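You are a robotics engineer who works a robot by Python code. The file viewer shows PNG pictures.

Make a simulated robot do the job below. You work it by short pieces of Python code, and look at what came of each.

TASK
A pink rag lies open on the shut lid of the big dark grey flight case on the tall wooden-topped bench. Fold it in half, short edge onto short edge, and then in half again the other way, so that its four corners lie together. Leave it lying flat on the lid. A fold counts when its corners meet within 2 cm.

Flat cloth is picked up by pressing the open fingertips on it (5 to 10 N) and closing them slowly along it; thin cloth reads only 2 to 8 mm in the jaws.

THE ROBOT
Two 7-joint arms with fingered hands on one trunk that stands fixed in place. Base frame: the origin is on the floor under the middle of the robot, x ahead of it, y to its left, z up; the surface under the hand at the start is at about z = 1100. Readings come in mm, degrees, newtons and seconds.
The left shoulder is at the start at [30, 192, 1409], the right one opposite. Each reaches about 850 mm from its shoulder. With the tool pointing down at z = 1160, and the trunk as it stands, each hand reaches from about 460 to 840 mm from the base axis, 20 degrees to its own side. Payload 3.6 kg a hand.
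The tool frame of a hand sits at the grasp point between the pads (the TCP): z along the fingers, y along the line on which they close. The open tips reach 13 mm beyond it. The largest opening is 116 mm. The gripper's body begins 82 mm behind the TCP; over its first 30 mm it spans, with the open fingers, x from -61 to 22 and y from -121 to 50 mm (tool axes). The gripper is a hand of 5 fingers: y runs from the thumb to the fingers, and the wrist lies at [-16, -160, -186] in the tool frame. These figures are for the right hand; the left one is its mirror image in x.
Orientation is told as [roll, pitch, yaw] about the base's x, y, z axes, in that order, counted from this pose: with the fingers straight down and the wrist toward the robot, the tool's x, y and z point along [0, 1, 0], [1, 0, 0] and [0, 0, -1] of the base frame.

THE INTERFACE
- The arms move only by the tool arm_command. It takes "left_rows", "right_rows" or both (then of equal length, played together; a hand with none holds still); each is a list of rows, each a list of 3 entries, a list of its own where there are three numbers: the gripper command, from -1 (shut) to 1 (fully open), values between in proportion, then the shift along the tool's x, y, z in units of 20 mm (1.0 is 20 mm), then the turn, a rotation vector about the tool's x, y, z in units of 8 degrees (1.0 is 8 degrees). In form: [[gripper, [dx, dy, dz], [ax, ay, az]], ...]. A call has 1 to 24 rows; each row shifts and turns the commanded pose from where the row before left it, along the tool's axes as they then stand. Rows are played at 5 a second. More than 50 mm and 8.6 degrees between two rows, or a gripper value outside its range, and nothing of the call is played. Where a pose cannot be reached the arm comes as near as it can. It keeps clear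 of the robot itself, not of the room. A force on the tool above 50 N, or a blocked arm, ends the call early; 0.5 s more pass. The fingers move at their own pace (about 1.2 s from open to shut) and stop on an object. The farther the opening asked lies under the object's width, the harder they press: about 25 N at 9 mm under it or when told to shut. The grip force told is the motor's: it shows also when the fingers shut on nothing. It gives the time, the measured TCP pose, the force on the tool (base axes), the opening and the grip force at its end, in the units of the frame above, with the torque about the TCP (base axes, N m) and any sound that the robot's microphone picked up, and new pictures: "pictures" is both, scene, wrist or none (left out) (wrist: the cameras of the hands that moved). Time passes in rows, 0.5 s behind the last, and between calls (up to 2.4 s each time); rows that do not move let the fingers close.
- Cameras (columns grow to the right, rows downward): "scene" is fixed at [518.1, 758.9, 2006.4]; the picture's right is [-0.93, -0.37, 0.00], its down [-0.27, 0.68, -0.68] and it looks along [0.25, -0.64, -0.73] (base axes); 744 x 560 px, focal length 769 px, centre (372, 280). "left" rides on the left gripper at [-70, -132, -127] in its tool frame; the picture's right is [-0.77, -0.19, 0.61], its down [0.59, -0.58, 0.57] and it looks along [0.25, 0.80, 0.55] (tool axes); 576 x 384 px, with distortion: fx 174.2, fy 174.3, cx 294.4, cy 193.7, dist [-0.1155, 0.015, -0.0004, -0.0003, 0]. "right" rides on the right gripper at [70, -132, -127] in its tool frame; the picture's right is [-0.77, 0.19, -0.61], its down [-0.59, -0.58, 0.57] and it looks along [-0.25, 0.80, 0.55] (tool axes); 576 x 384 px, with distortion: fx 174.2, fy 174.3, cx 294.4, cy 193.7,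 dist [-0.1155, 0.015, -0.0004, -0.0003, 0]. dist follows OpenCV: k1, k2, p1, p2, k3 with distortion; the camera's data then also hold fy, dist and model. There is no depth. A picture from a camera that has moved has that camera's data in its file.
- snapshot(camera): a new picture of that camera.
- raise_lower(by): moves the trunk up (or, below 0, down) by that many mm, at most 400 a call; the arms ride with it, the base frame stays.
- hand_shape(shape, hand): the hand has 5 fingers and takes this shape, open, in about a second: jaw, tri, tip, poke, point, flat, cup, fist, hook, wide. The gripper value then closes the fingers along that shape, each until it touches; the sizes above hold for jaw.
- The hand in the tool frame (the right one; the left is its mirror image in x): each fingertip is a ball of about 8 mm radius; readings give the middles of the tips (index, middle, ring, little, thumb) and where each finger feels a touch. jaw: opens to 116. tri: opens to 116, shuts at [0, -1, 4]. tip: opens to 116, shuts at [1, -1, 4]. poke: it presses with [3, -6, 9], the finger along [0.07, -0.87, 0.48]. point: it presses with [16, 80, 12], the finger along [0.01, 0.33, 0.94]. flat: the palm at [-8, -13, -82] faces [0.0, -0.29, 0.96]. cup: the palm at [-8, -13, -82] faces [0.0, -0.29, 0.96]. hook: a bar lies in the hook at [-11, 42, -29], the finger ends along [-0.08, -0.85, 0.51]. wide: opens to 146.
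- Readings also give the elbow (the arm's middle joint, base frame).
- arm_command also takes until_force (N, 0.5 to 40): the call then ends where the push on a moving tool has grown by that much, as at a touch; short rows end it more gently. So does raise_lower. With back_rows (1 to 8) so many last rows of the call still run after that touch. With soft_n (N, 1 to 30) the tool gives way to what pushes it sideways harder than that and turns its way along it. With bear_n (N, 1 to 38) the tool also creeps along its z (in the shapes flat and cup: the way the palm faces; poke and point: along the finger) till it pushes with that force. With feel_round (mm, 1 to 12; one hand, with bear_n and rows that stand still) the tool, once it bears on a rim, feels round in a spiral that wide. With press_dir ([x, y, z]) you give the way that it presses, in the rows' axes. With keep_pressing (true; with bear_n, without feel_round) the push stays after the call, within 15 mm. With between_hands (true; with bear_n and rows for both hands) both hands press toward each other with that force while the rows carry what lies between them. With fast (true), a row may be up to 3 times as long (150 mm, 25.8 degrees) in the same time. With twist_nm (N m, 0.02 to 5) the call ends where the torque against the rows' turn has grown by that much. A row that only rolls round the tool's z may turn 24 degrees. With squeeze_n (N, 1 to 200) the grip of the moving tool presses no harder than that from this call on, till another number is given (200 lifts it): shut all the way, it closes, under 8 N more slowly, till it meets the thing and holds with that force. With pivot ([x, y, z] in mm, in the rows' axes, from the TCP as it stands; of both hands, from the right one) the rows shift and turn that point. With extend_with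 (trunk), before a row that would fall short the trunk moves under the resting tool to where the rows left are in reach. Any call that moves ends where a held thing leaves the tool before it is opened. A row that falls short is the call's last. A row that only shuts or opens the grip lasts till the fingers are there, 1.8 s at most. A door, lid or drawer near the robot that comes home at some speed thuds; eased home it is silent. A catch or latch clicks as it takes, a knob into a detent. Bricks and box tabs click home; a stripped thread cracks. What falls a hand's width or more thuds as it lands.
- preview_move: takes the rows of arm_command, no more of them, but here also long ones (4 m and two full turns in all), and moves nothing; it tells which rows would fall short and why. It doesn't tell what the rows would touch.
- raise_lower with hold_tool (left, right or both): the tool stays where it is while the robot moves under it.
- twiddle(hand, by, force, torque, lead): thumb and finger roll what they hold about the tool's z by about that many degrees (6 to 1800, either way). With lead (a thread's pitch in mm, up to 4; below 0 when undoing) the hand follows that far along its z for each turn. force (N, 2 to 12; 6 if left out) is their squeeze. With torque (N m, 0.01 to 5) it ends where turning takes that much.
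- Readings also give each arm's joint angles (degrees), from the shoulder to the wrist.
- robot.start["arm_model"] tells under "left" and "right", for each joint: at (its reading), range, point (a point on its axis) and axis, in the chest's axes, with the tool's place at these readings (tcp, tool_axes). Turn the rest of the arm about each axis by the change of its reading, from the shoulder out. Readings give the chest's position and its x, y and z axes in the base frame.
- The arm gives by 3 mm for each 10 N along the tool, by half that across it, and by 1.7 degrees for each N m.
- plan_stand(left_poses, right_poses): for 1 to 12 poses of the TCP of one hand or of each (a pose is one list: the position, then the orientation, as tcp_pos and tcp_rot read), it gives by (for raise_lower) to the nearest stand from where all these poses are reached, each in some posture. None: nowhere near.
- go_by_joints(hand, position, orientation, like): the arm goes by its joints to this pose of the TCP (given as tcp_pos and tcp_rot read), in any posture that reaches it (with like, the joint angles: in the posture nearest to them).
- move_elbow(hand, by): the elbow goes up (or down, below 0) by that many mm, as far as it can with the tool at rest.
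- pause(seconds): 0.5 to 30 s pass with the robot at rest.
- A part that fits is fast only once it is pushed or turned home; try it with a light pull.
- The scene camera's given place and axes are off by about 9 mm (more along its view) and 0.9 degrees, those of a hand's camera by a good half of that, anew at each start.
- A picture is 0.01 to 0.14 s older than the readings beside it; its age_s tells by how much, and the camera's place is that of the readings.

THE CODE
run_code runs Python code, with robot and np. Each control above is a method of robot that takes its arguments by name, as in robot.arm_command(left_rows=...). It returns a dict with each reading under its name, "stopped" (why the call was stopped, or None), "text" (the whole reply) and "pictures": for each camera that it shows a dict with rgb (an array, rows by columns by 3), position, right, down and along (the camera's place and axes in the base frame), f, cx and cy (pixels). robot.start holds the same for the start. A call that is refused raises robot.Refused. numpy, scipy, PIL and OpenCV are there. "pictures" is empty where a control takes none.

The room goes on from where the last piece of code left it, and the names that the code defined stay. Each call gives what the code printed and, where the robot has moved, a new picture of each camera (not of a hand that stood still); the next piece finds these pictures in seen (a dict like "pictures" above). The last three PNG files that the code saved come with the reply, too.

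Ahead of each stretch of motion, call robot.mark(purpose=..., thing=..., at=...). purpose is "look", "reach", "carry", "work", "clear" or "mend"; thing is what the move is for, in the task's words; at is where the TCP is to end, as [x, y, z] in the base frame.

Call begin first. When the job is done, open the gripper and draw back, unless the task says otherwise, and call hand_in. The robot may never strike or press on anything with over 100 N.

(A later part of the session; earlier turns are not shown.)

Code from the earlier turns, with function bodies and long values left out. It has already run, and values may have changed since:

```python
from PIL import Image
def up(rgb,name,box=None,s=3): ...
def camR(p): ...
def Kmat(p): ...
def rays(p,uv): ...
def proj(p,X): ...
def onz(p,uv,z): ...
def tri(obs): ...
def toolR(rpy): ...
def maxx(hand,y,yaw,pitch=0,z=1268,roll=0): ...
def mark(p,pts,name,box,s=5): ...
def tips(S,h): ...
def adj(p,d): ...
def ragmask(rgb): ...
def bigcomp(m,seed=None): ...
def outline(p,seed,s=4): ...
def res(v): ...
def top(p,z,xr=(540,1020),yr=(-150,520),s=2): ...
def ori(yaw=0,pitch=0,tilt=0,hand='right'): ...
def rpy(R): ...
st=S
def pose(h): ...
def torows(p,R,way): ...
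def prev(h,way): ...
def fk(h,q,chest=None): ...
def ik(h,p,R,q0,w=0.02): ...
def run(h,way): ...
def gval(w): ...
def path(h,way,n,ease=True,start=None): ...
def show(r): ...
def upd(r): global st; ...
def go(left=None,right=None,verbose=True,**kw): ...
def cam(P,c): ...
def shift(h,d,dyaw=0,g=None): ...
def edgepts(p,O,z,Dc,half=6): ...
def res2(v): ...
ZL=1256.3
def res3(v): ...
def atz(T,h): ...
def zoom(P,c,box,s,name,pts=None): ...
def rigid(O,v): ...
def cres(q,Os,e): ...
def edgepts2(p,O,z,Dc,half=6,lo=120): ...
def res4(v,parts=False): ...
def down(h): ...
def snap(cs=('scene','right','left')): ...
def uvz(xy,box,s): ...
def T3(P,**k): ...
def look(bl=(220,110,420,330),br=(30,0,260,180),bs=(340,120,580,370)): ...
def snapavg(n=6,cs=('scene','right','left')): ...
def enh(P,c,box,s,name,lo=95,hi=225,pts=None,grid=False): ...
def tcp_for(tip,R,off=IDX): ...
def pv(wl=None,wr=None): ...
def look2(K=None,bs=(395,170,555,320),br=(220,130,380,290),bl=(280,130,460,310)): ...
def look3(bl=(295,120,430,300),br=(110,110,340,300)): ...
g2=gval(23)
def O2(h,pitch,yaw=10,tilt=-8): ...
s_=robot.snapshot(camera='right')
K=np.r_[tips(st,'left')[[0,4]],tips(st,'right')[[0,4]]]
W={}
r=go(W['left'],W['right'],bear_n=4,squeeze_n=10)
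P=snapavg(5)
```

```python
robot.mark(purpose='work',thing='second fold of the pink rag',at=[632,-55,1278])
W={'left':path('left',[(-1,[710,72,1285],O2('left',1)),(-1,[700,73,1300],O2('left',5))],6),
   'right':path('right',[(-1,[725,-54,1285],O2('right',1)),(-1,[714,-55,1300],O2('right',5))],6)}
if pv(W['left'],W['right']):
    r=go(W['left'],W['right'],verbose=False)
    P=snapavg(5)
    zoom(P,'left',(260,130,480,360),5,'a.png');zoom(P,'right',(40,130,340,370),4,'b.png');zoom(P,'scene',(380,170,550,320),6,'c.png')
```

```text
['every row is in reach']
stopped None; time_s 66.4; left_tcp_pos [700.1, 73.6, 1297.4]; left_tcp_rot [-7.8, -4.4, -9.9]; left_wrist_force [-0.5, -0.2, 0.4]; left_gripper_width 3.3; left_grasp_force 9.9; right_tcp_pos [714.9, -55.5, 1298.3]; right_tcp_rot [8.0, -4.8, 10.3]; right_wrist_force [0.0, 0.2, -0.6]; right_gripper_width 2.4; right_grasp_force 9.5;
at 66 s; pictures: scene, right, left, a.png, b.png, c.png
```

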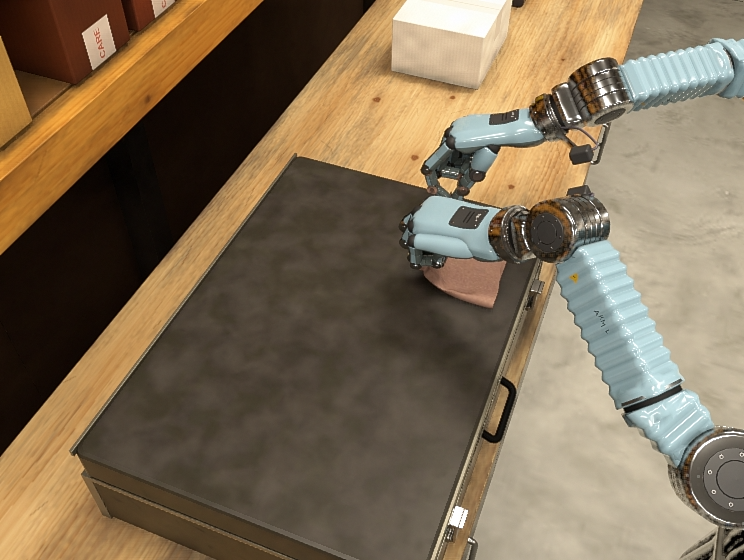

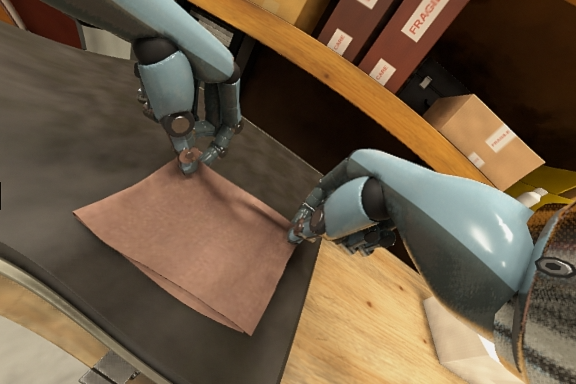

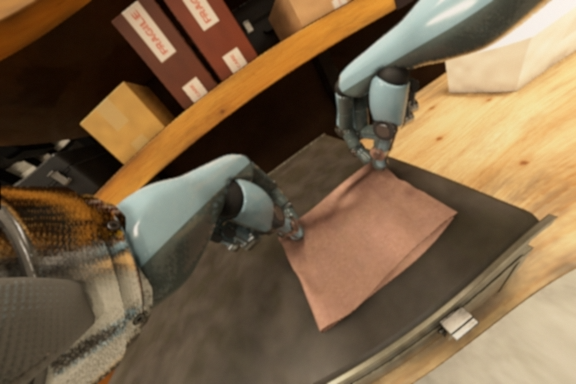

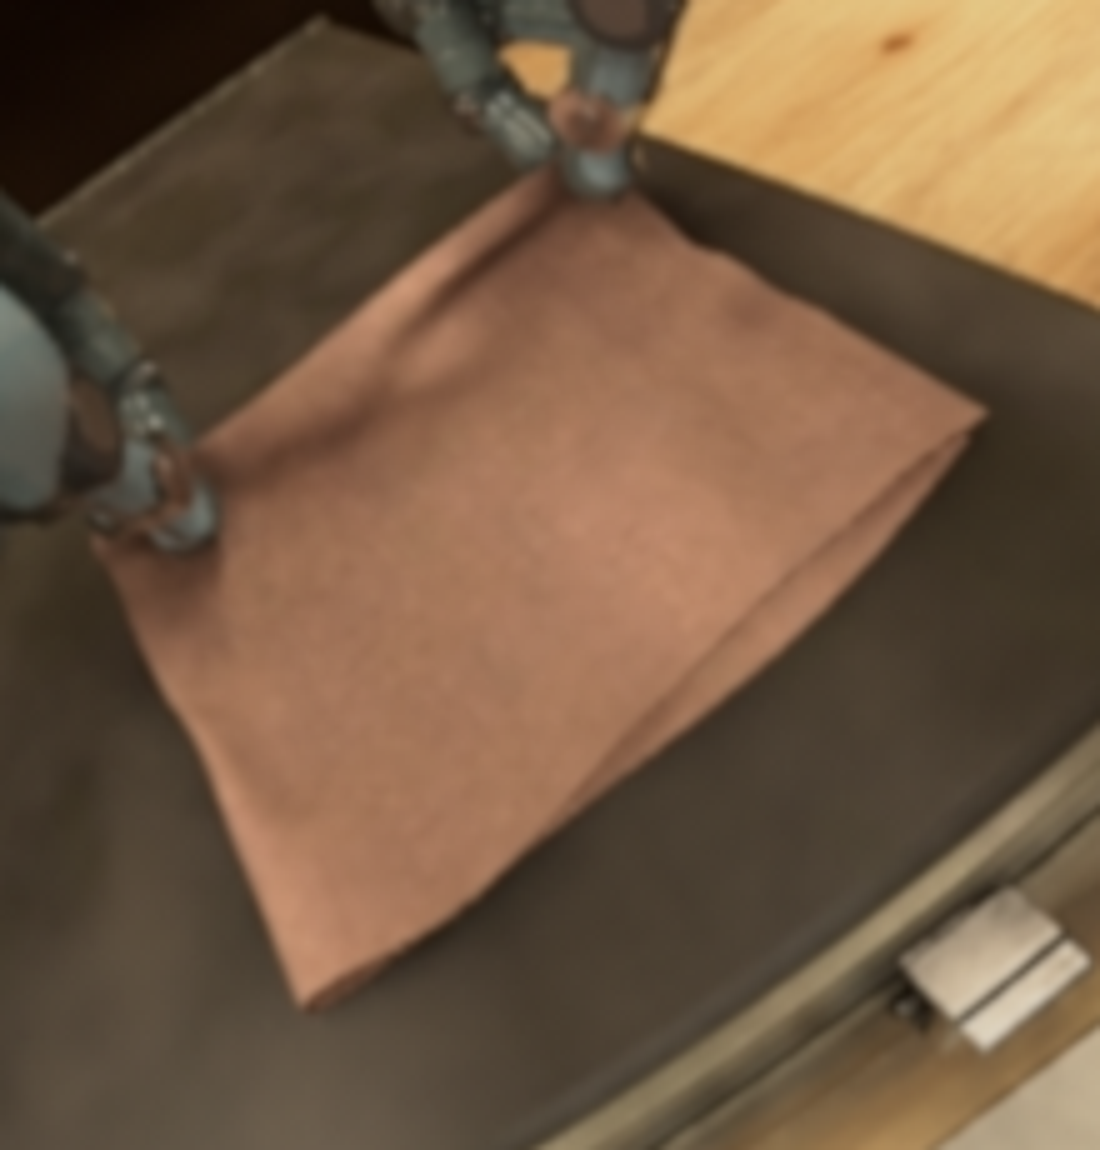

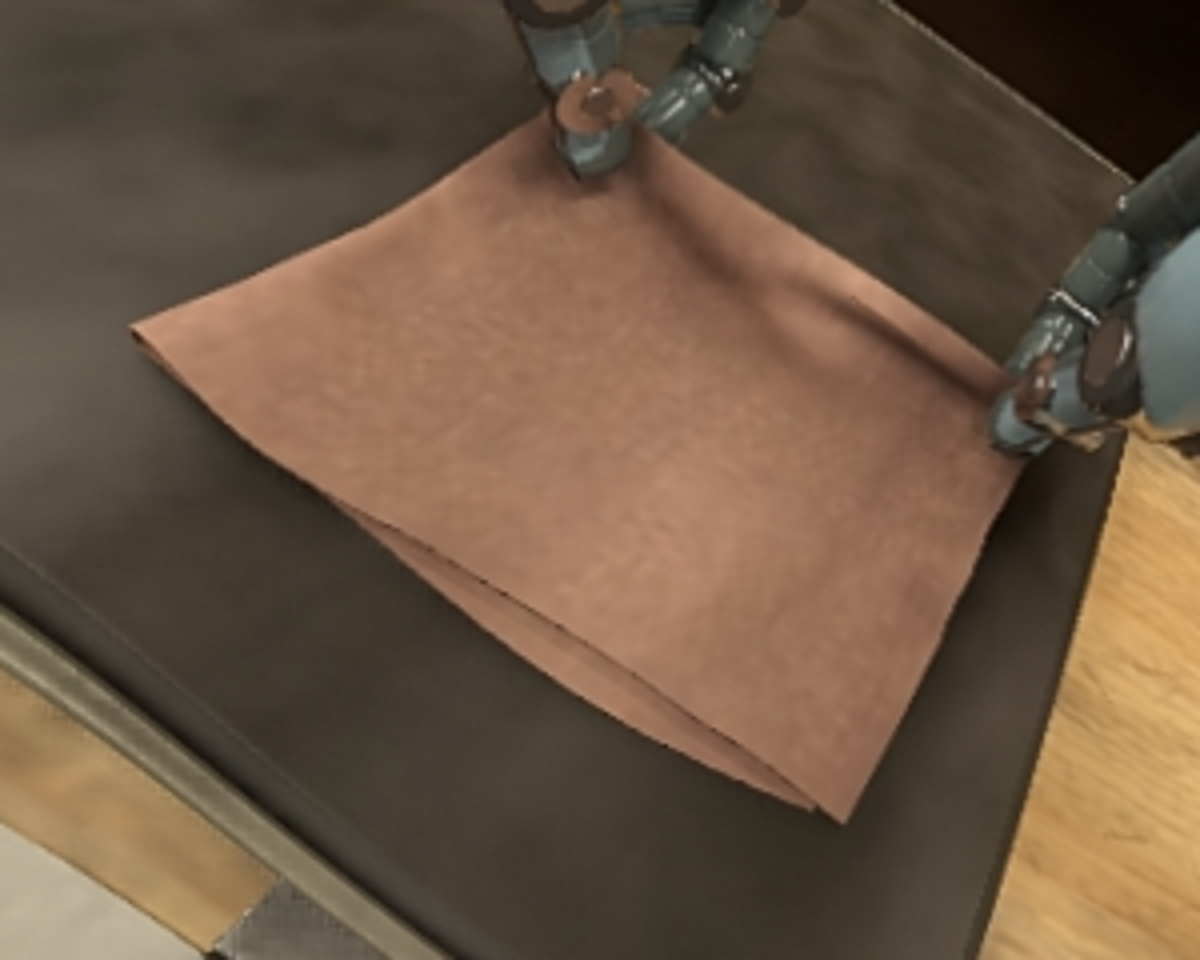

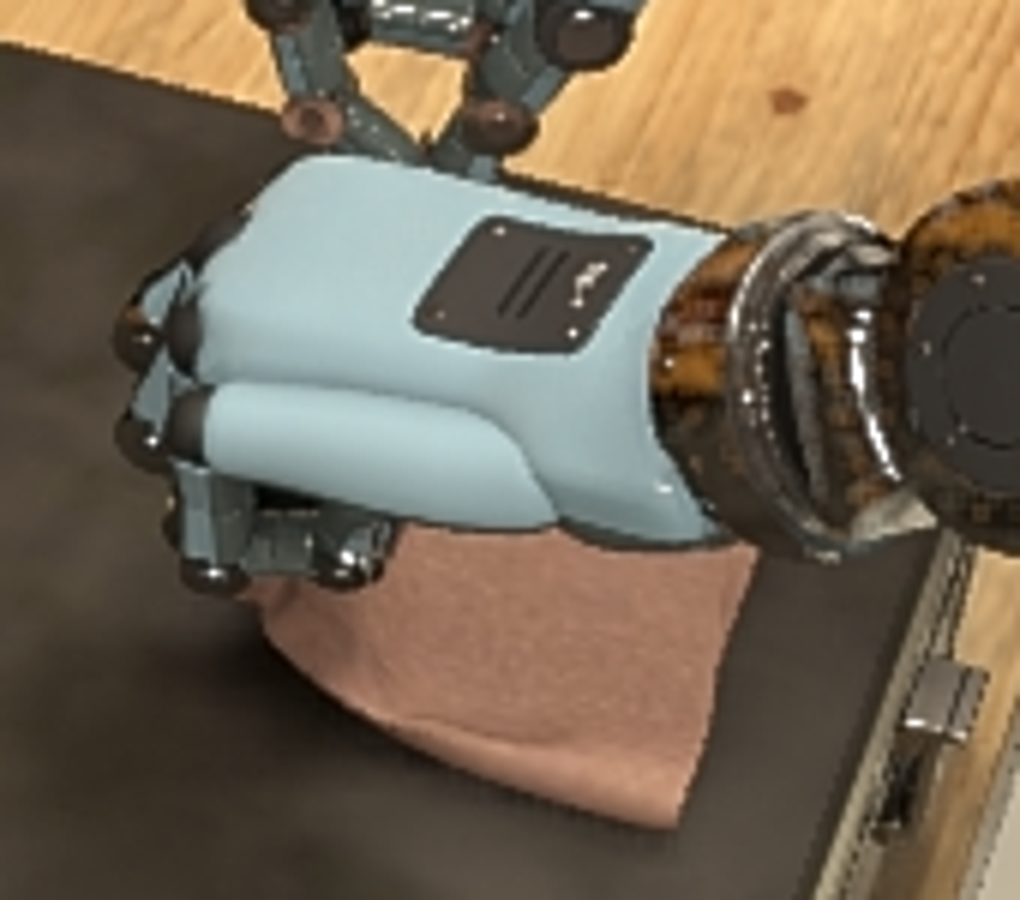

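```python
K=[[755,-67,ZL],[755,-40,ZL],[750,0,ZL],[730,-67,ZL],[710,-67,ZL],[690,-68,ZL]]
enh(P,'left',(330,140,440,220),9,'a.png',lo=40,hi=190,pts=K);enh(P,'right',(230,170,340,290),8,'b.png',lo=40,hi=190,pts=K)
Image.fromarray(np.hstack([top(cam(P,c),ZL+2,(560,790),(-110,140),2) for c in ['right','left','scene']])).save('t.png')
for k,(l_,r_) in {'upnear':((990,410),(845,824)),'lownear':((968,440),(812,810)),'foldnear':((303,1005),(131,330))}.items():
    print(k,T3(P,left=(l_,(260,130),5),right=(r_,(40,130),4)))
```

```text
upnear (array([ 618.9,  -68.1, 1257.9]), np.float64(0.3))
lownear (array([ 618.5,  -61.5, 1255.4]), np.float64(0.3))
foldnear (array([ 605.1,   97.4, 1264.1]), np.float64(0.4))
at 66 s; pictures: a.png, b.png, t.png
```

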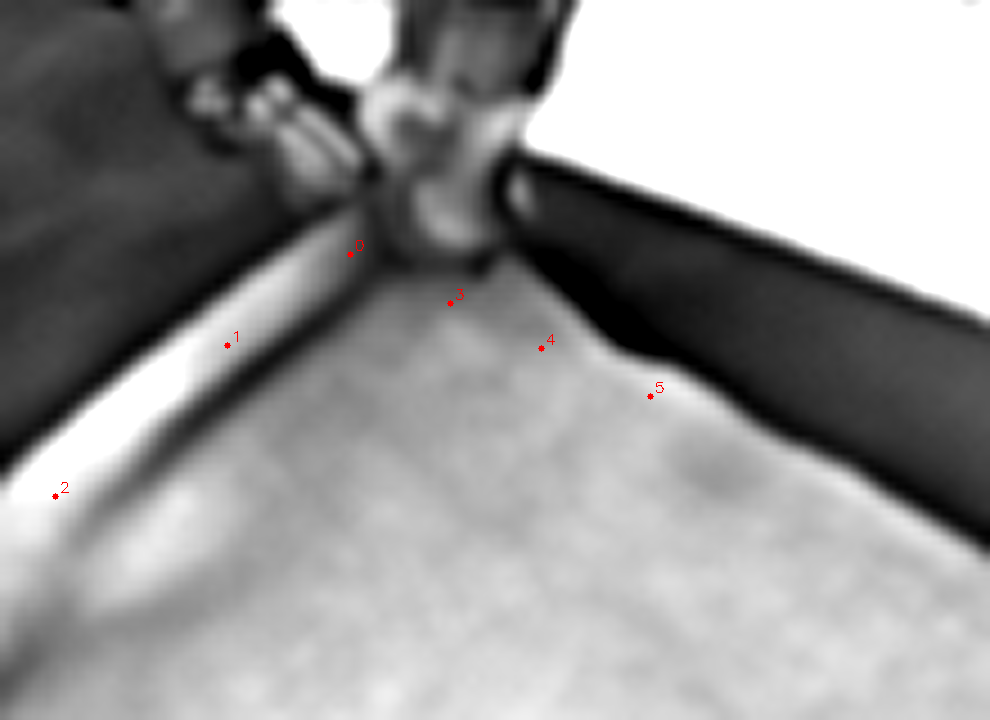

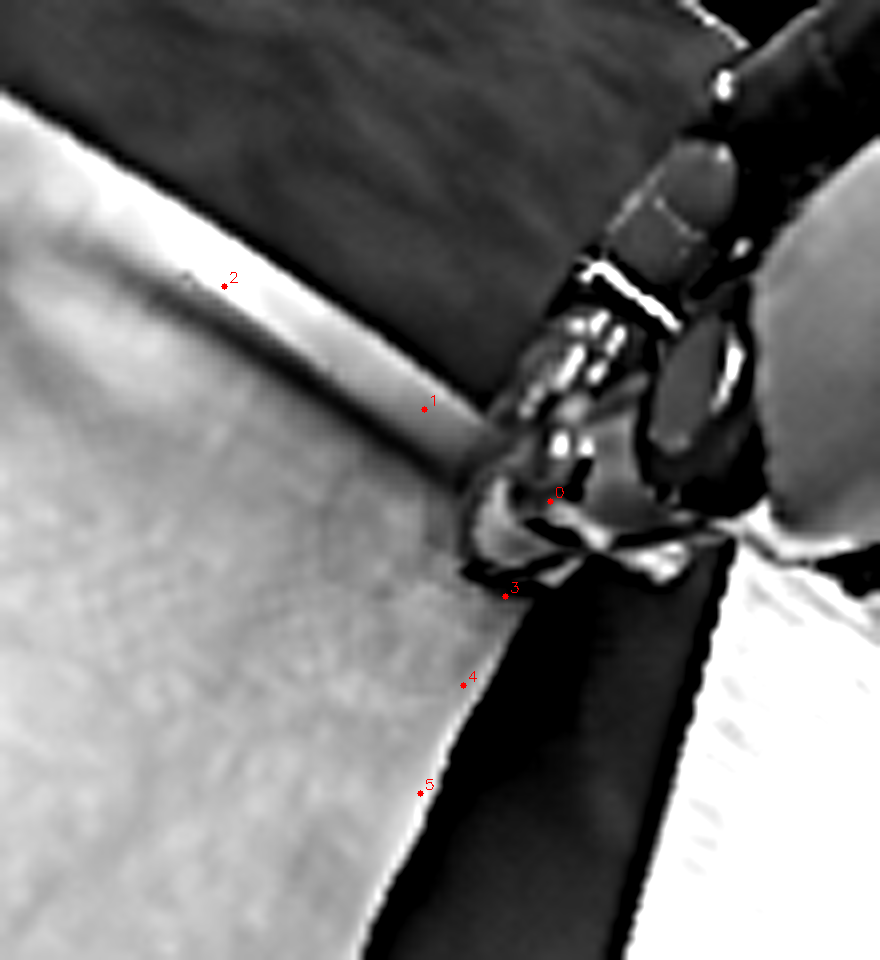

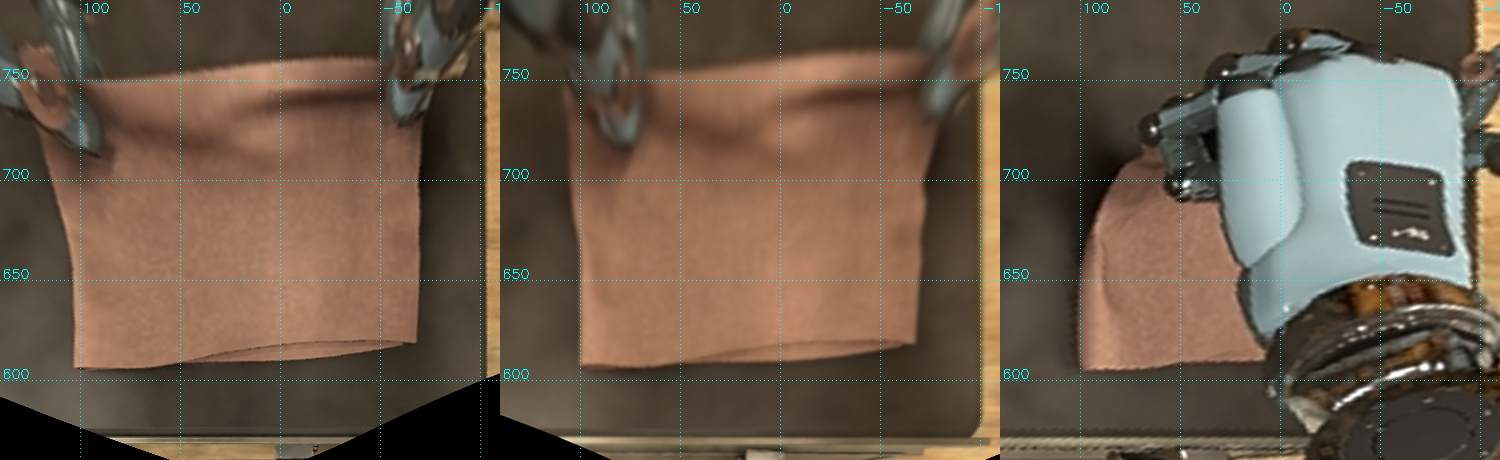

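```python
W={}
for h,dx,y in [('left',-14,73),('right',0,-53.5)]:
    W[h]=path(h,[(-1,[688+dx,y,1307],O2(h,10)),(-1,[662+dx,y,1302],O2(h,17)),(-1,[644+dx,y,1289],O2(h,22))],11)
if pv(W['left'],W['right']):
    r=go(W['left'],W['right'],verbose=False)
    P=snapavg(5)
    zoom(P,'left',(230,110,450,330),5,'a.png');zoom(P,'right',(110,110,350,330),5,'b.png');zoom(P,'scene',(400,170,570,320),6,'c.png')
```

```text
['every row is in reach']
stopped None; time_s 69.1; left_tcp_pos [631.4, 72.9, 1291.4]; left_tcp_rot [-8.0, -22.2, -10.3]; left_wrist_force [0.3, -0.9, -0.5]; left_gripper_width 3.3; left_grasp_force 9.5; right_tcp_pos [642.5, -54.0, 1287.0]; right_tcp_rot [7.7, -22.1, 9.7]; right_wrist_force [0.3, 0.9, -0.5]; right_gripper_width 2.2; right_grasp_force 10.2;
at 69 s; pictures: scene, right, left, a.png, b.png, c.png
```

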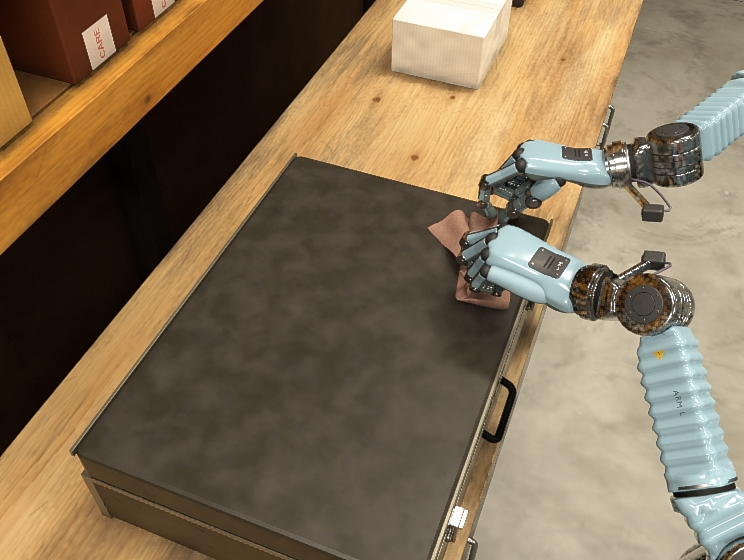

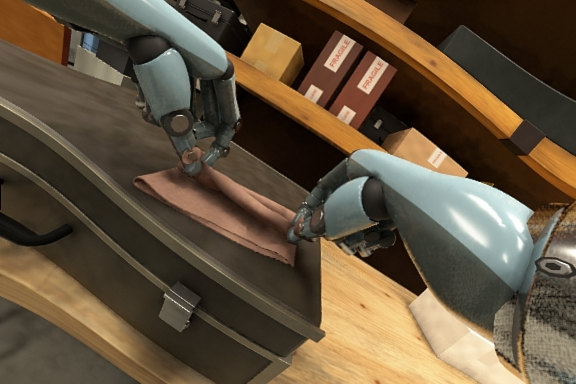

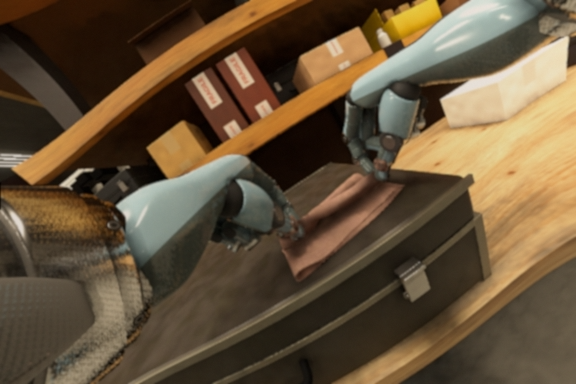

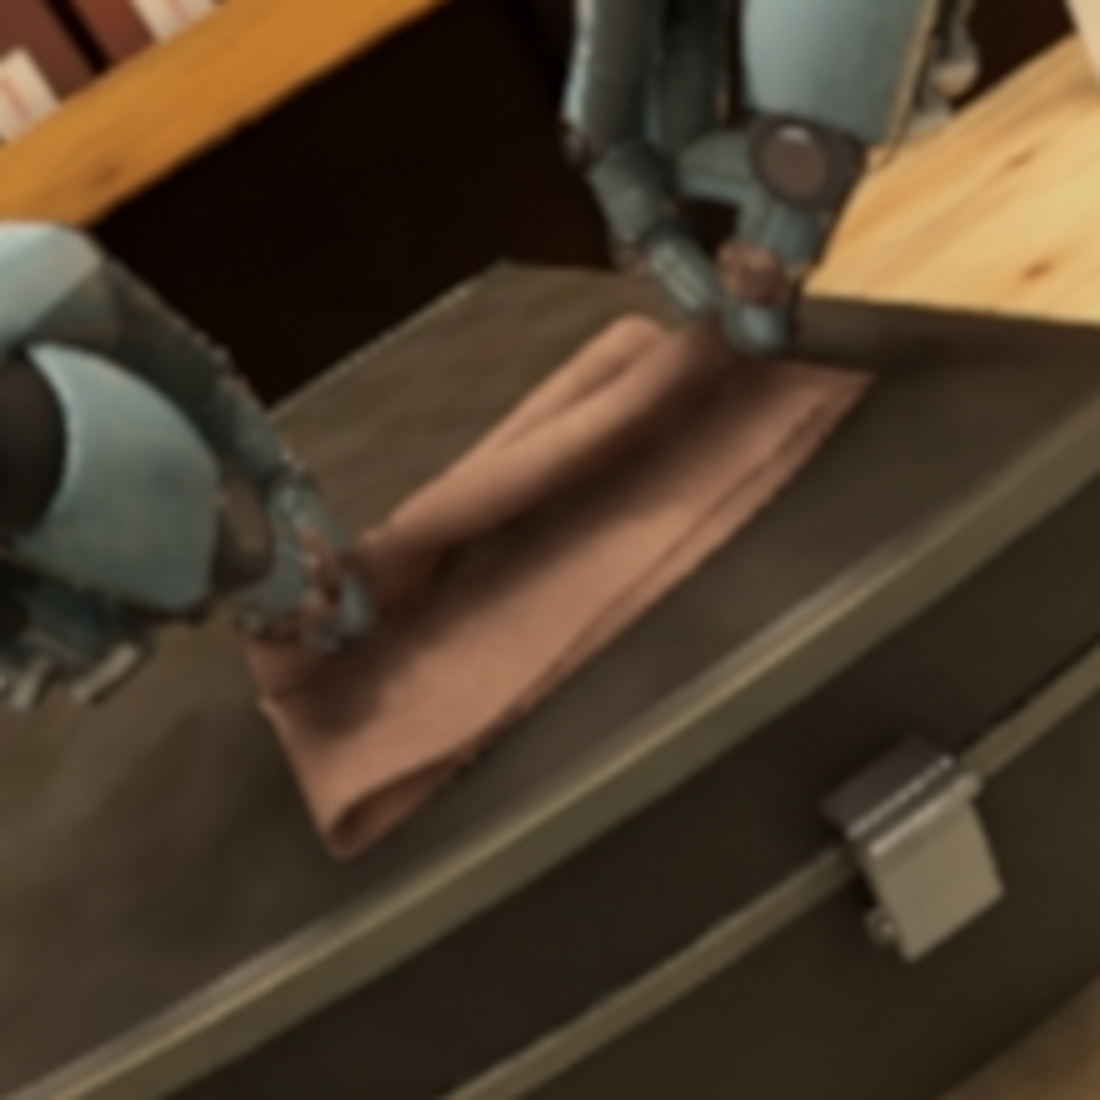

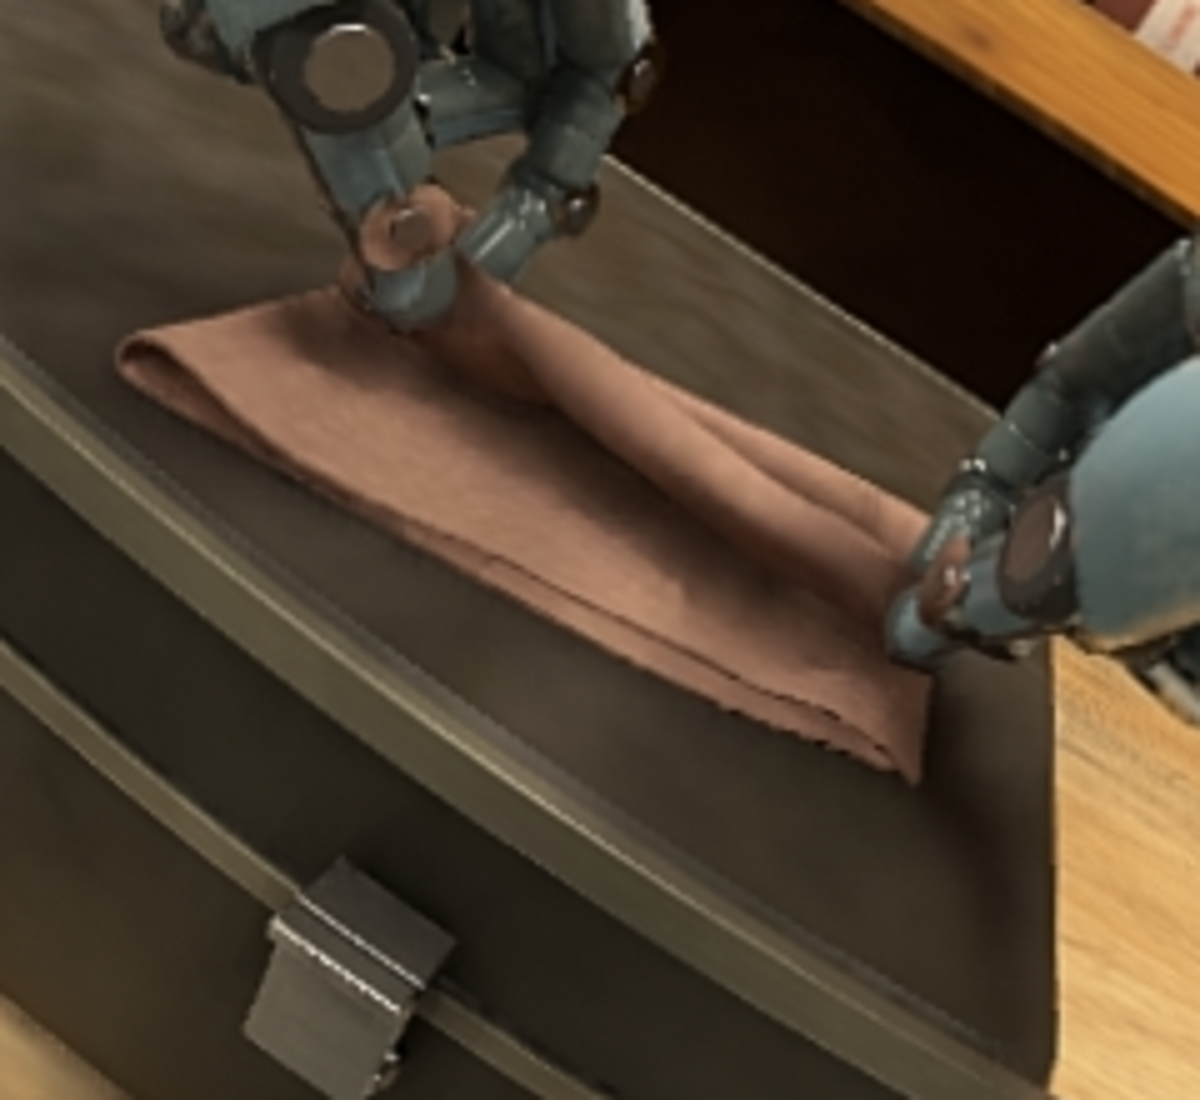

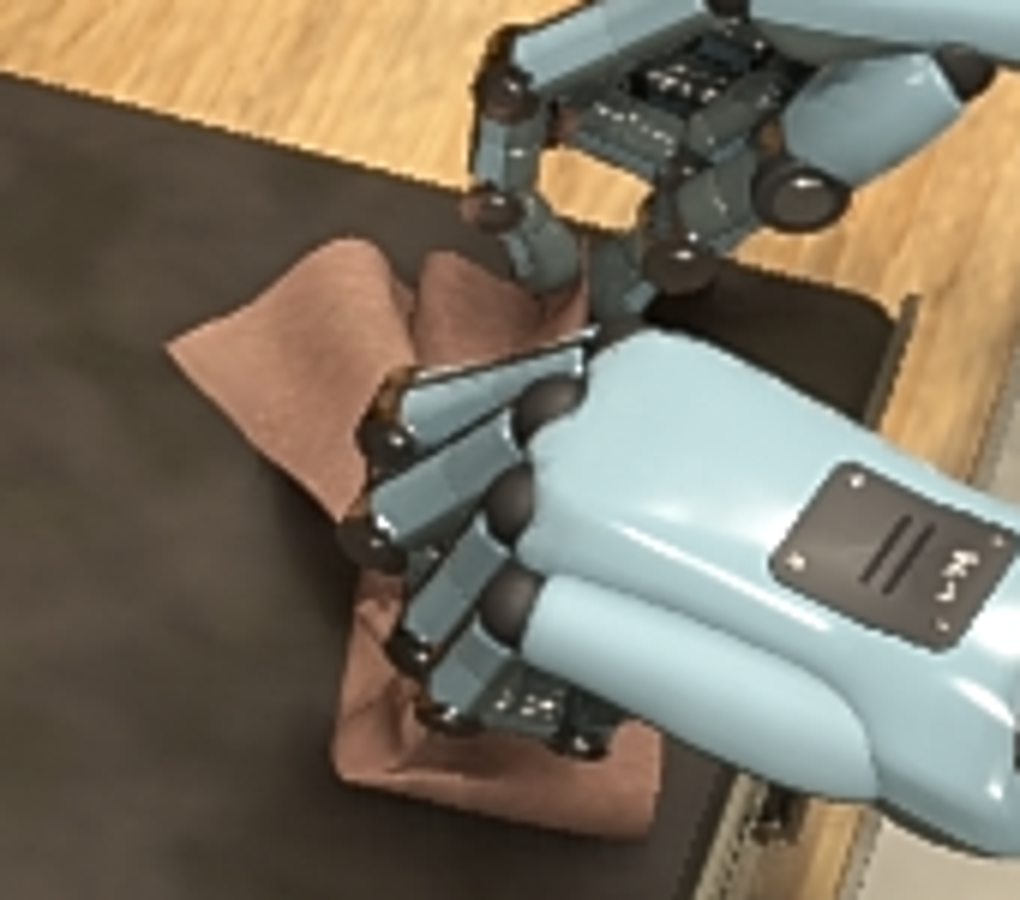

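```python
P12=P=snapavg(8)
bl=(230,110);br=(110,110);bs=(400,170)
print('upnear',T3(P,left=((875,376),bl,5),right=((920,785),br,5)))
print('foldnear',T3(P,left=((335,850),bl,5),right=((117,355),br,5),scene=((648,832),bs,6)))
print('hump',T3(P,left=((632,316),bl,5),scene=((345,240),bs,6)))
for nm,xy in [('stray',(165,346)),('edge',(245,303)),('edge2',(340,522)),('foldfarleft',(335,770)),('fold2 left',(355,600)),('inner fold right',(425,260)),('between',(412,295))]:
    print(nm,[onz(cam(P,'scene'),uvz(xy,bs,6),z)[0] for z in [1257,1265,1275]])
print(tips(st,'left')[[0,4]],tips(st,'right')[[0,4]])
enh(P,'scene',(420,195,520,315),9,'c.png',lo=60,hi=210)
Image.fromarray(np.hstack([top(cam(P,c),ZL+2,(540,790),(-110,140),2) for c in ['right','left','scene']])).save('t.png')
```

```text
upnear (array([ 628. ,  -71.5, 1253.5]), np.float64(0.2))
foldnear (array([ 585.5,   93.5, 1259.6]), np.float64(0.1))
hump (array([ 701.7,  -50.4, 1276.2]), np.float64(0.5))
stray [array([ 735.6,  -17. , 1257. ]), array([ 733.2,   -8.8, 1265. ]), array([ 730.3,    1.6, 1275. ])]
edge [array([ 722.3,  -39.1, 1257. ]), array([ 720.1,  -30.6, 1265. ]), array([ 717.4,  -20. , 1275. ])]
edge2 [array([ 677.8,   24.7, 1257. ]), array([ 676.1,   32.6, 1265. ]), array([ 673.9,   42.4, 1275. ])]
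foldfarleft [array([ 655.4,   99.8, 1257. ]), array([ 653.9,  106.9, 1265. ]), array([ 652. ,  115.7, 1275. ])]
fold2 left [array([ 667. ,   47.7, 1257. ]), array([ 665.4,   55.3, 1265. ]), array([ 663.3,   64.8, 1275. ])]
inner fold right [array([ 685.8,  -71.1, 1257. ]), array([ 684. ,  -62.2, 1265. ]), array([ 681.7,  -51.1, 1275. ])]
between [array([ 685.1,  -57.5, 1257. ]), array([ 683.2,  -48.8, 1265. ]), array([ 681. ,  -37.9, 1275. ])]
[[ 640.3   68.9 1291.3]
 [ 626.3   72.9 1285.9]] [[ 651.5  -50.7 1286.5]
 [ 635.   -53.5 1280.8]]
at 69 s; pictures: c.png, t.png
```

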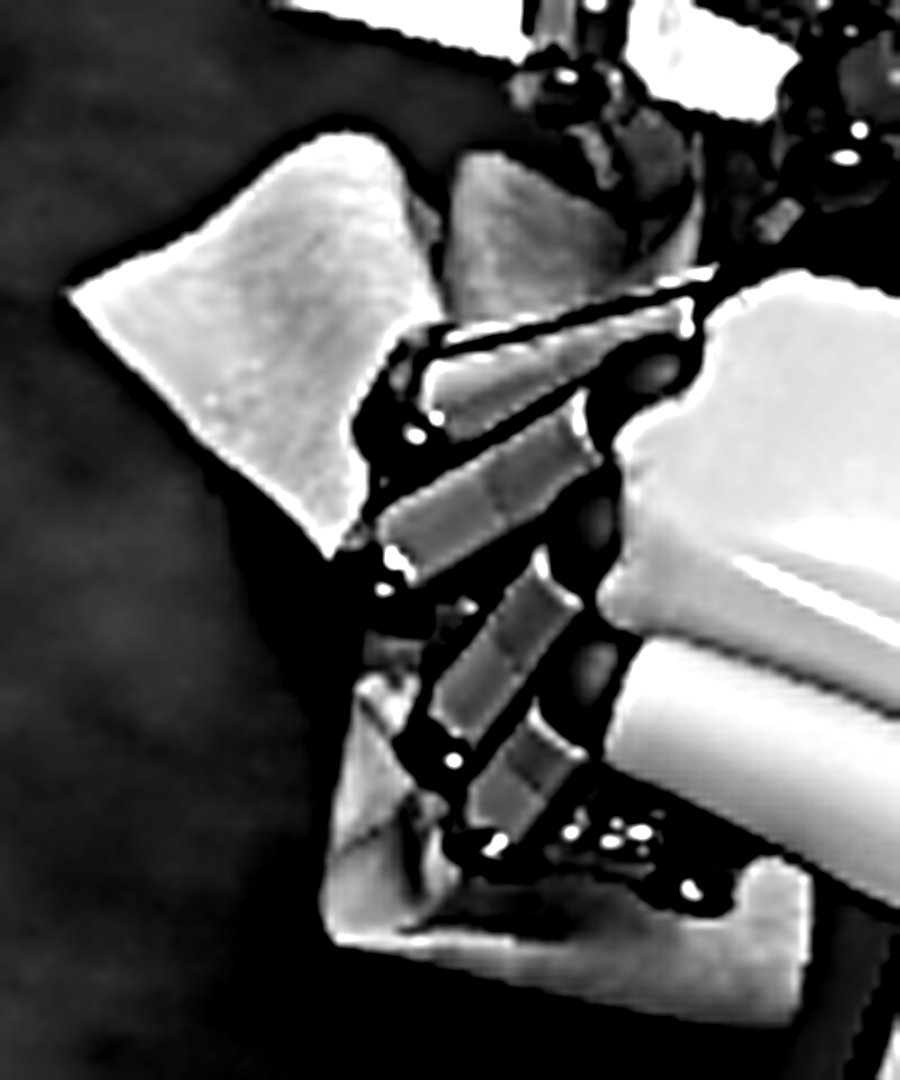

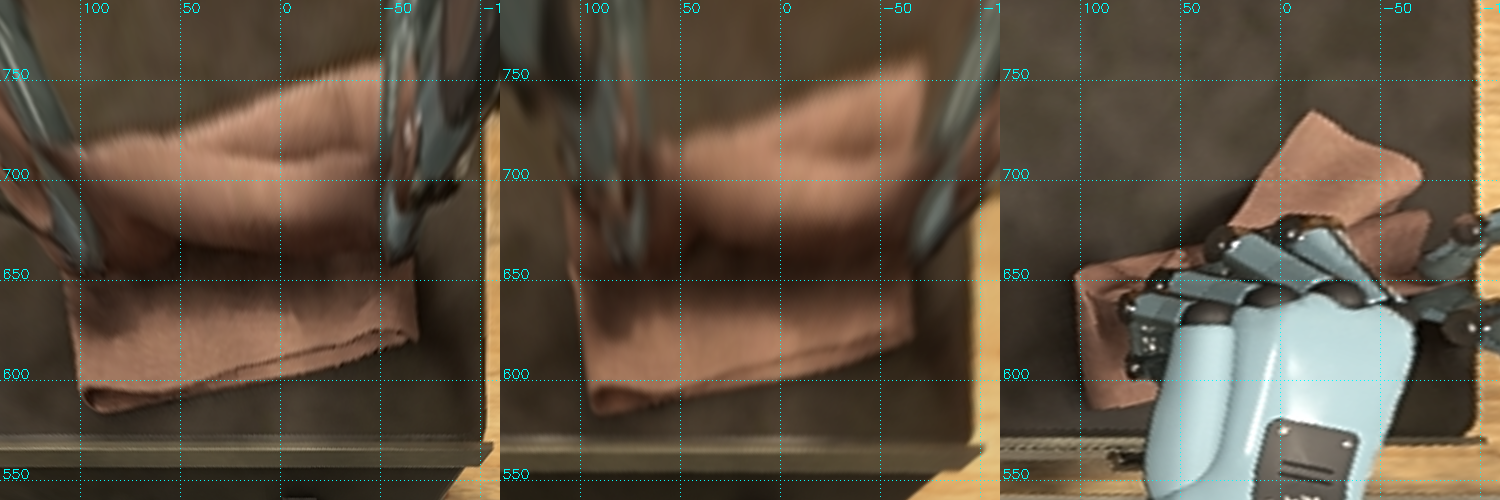

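```python
RR=O2('right',22)
wr=path('right',[(-1,[637,-54,1278],RR)],4)
p1=np.array([637,-54,1278.])
wr+=[(gval(x),p1+np.array([-6,-1,7])*(i+1)/4,RR) for i,x in enumerate([8,15,22,28])]
if pv(None,wr):
    robot.mark(purpose='work',thing='second fold of the pink rag',at=[637,-54,1278])
    r=go(None,wr,verbose=False);print(tips(st,'right')[[0,4]])
    P=snapavg(5)
    zoom(P,'left',(260,130,430,300),6,'a.png');zoom(P,'right',(110,130,350,300),5,'b.png');zoom(P,'scene',(410,170,550,320),6,'c.png')
```

```text
['every row is in reach']
stopped None; time_s 71.4; left_tcp_pos [630.9, 72.5, 1291.0]; left_tcp_rot [-8.0, -22.1, -10.3]; left_wrist_force [-0.3, -1.5, 0.6]; left_gripper_width 3.6; left_grasp_force 10.2; right_tcp_pos [631.8, -54.9, 1286.0]; right_tcp_rot [8.2, -21.9, 10.0]; right_wrist_force [-0.1, 0.2, 0.5]; right_gripper_width 17.5; right_grasp_force 0.0; 
[[ 653.3  -50.5 1290.6]
 [ 609.   -58.4 1270.1]]
at 71 s; pictures: scene, right, a.png, b.png, c.png
```

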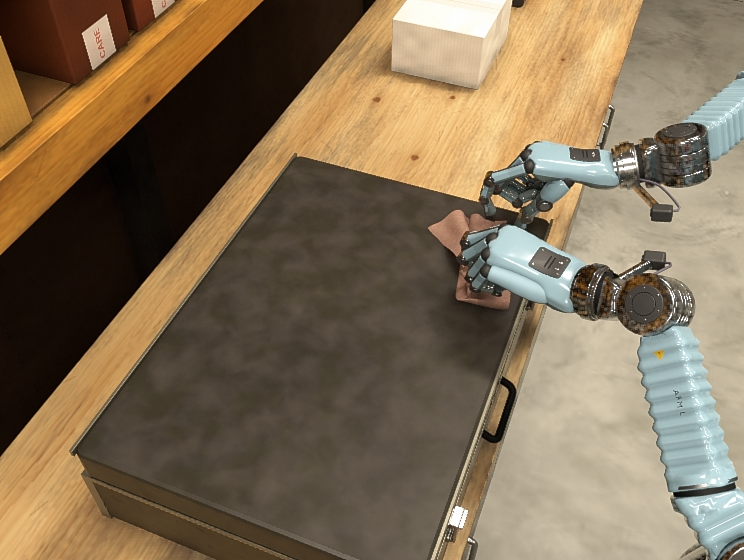

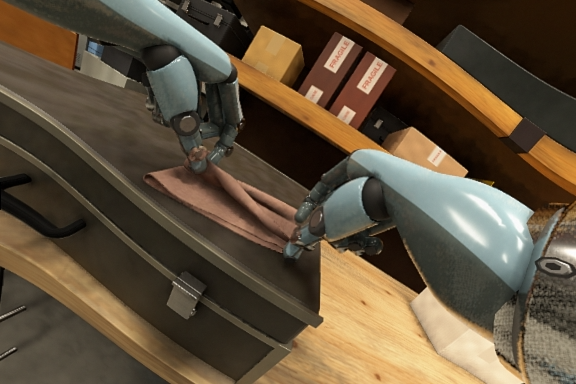

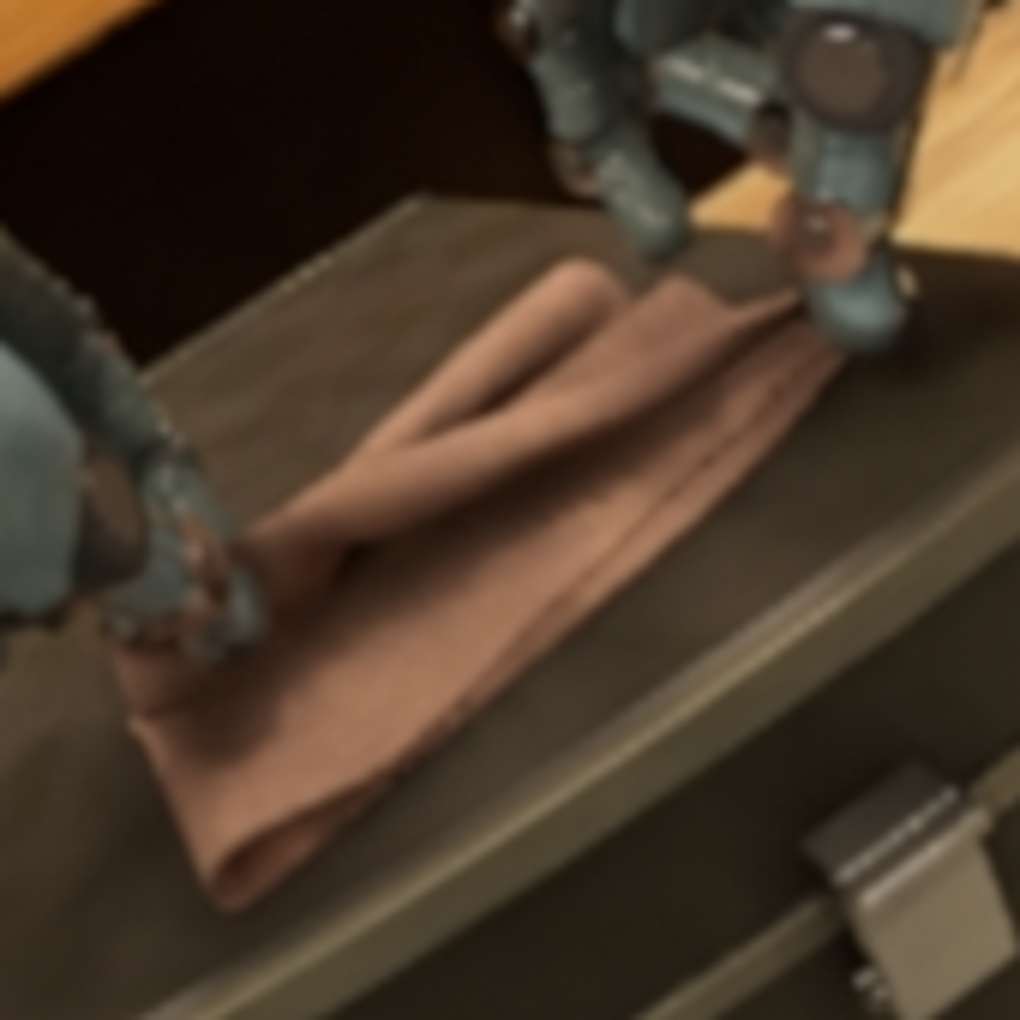

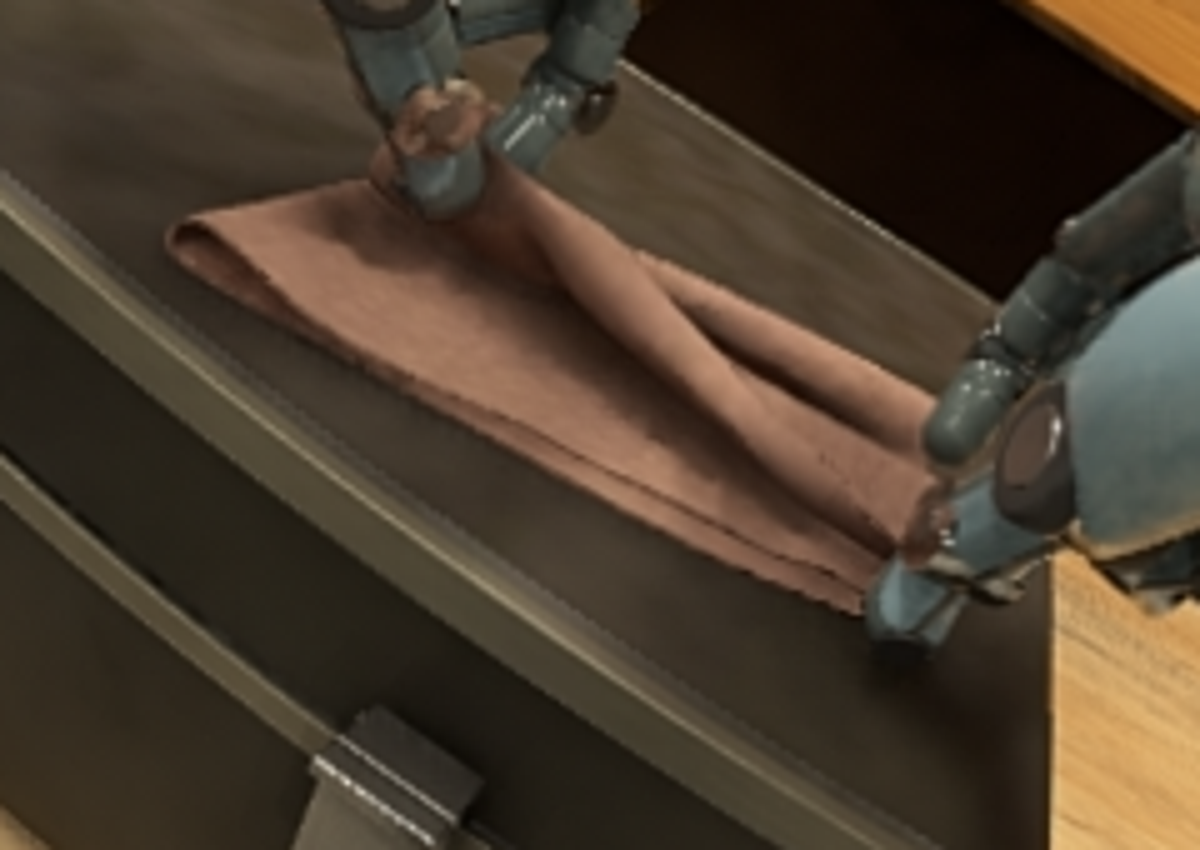

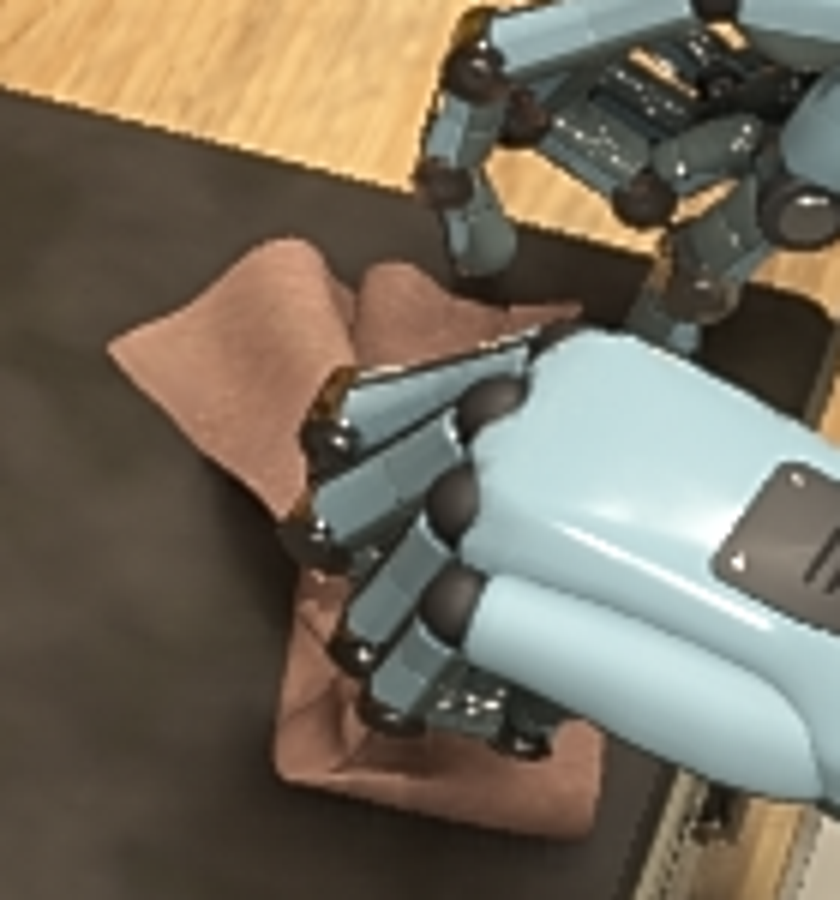

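```python
RC=ori(15,0,-12)
g3=gval(25)
wr=path('right',[(gval(28),[634,-56,1308],ori(11,18,-8)),(g3,[680,-42,1314],ori(14,7,-11)),(g3,[711,-24,1302],RC)],11)
if pv(None,wr+[(g3,[711,-24,1268],RC),(-1,[680,-35,1305],ori(15,8,-12)),(-1,[640,-52,1282],ori(18,20,-10))]):
    robot.mark(purpose='mend',thing='stray far corner of the pink rag',at=[711,-24,1269])
    r=go(None,wr,verbose=False);print(tips(st,'right')[[0,4]])
    P13=P=snapavg(6)
    zoom(P,'left',(260,130,430,300),6,'a.png');zoom(P,'right',(110,150,350,380),5,'b.png');zoom(P,'scene',(410,170,550,320),6,'c.png')
```

```text
['every row is in reach']
stopped None; time_s 74.3; left_tcp_pos [629.4, 71.6, 1288.7]; left_tcp_rot [-8.0, -22.1, -10.3]; left_wrist_force [-0.1, 0.6, 0.0]; left_gripper_width 3.6; left_grasp_force 10.3; right_tcp_pos [709.9, -24.0, 1301.8]; right_tcp_rot [12.0, 0.1, 15.1]; right_wrist_force [-0.8, -0.1, -0.3]; right_gripper_width 24.8; right_grasp_force 0.1; 
[[ 729.7  -17.5 1296.8]
 [ 687.7  -27.4 1298. ]]
at 74 s; pictures: scene, right, a.png, b.png, c.png
```

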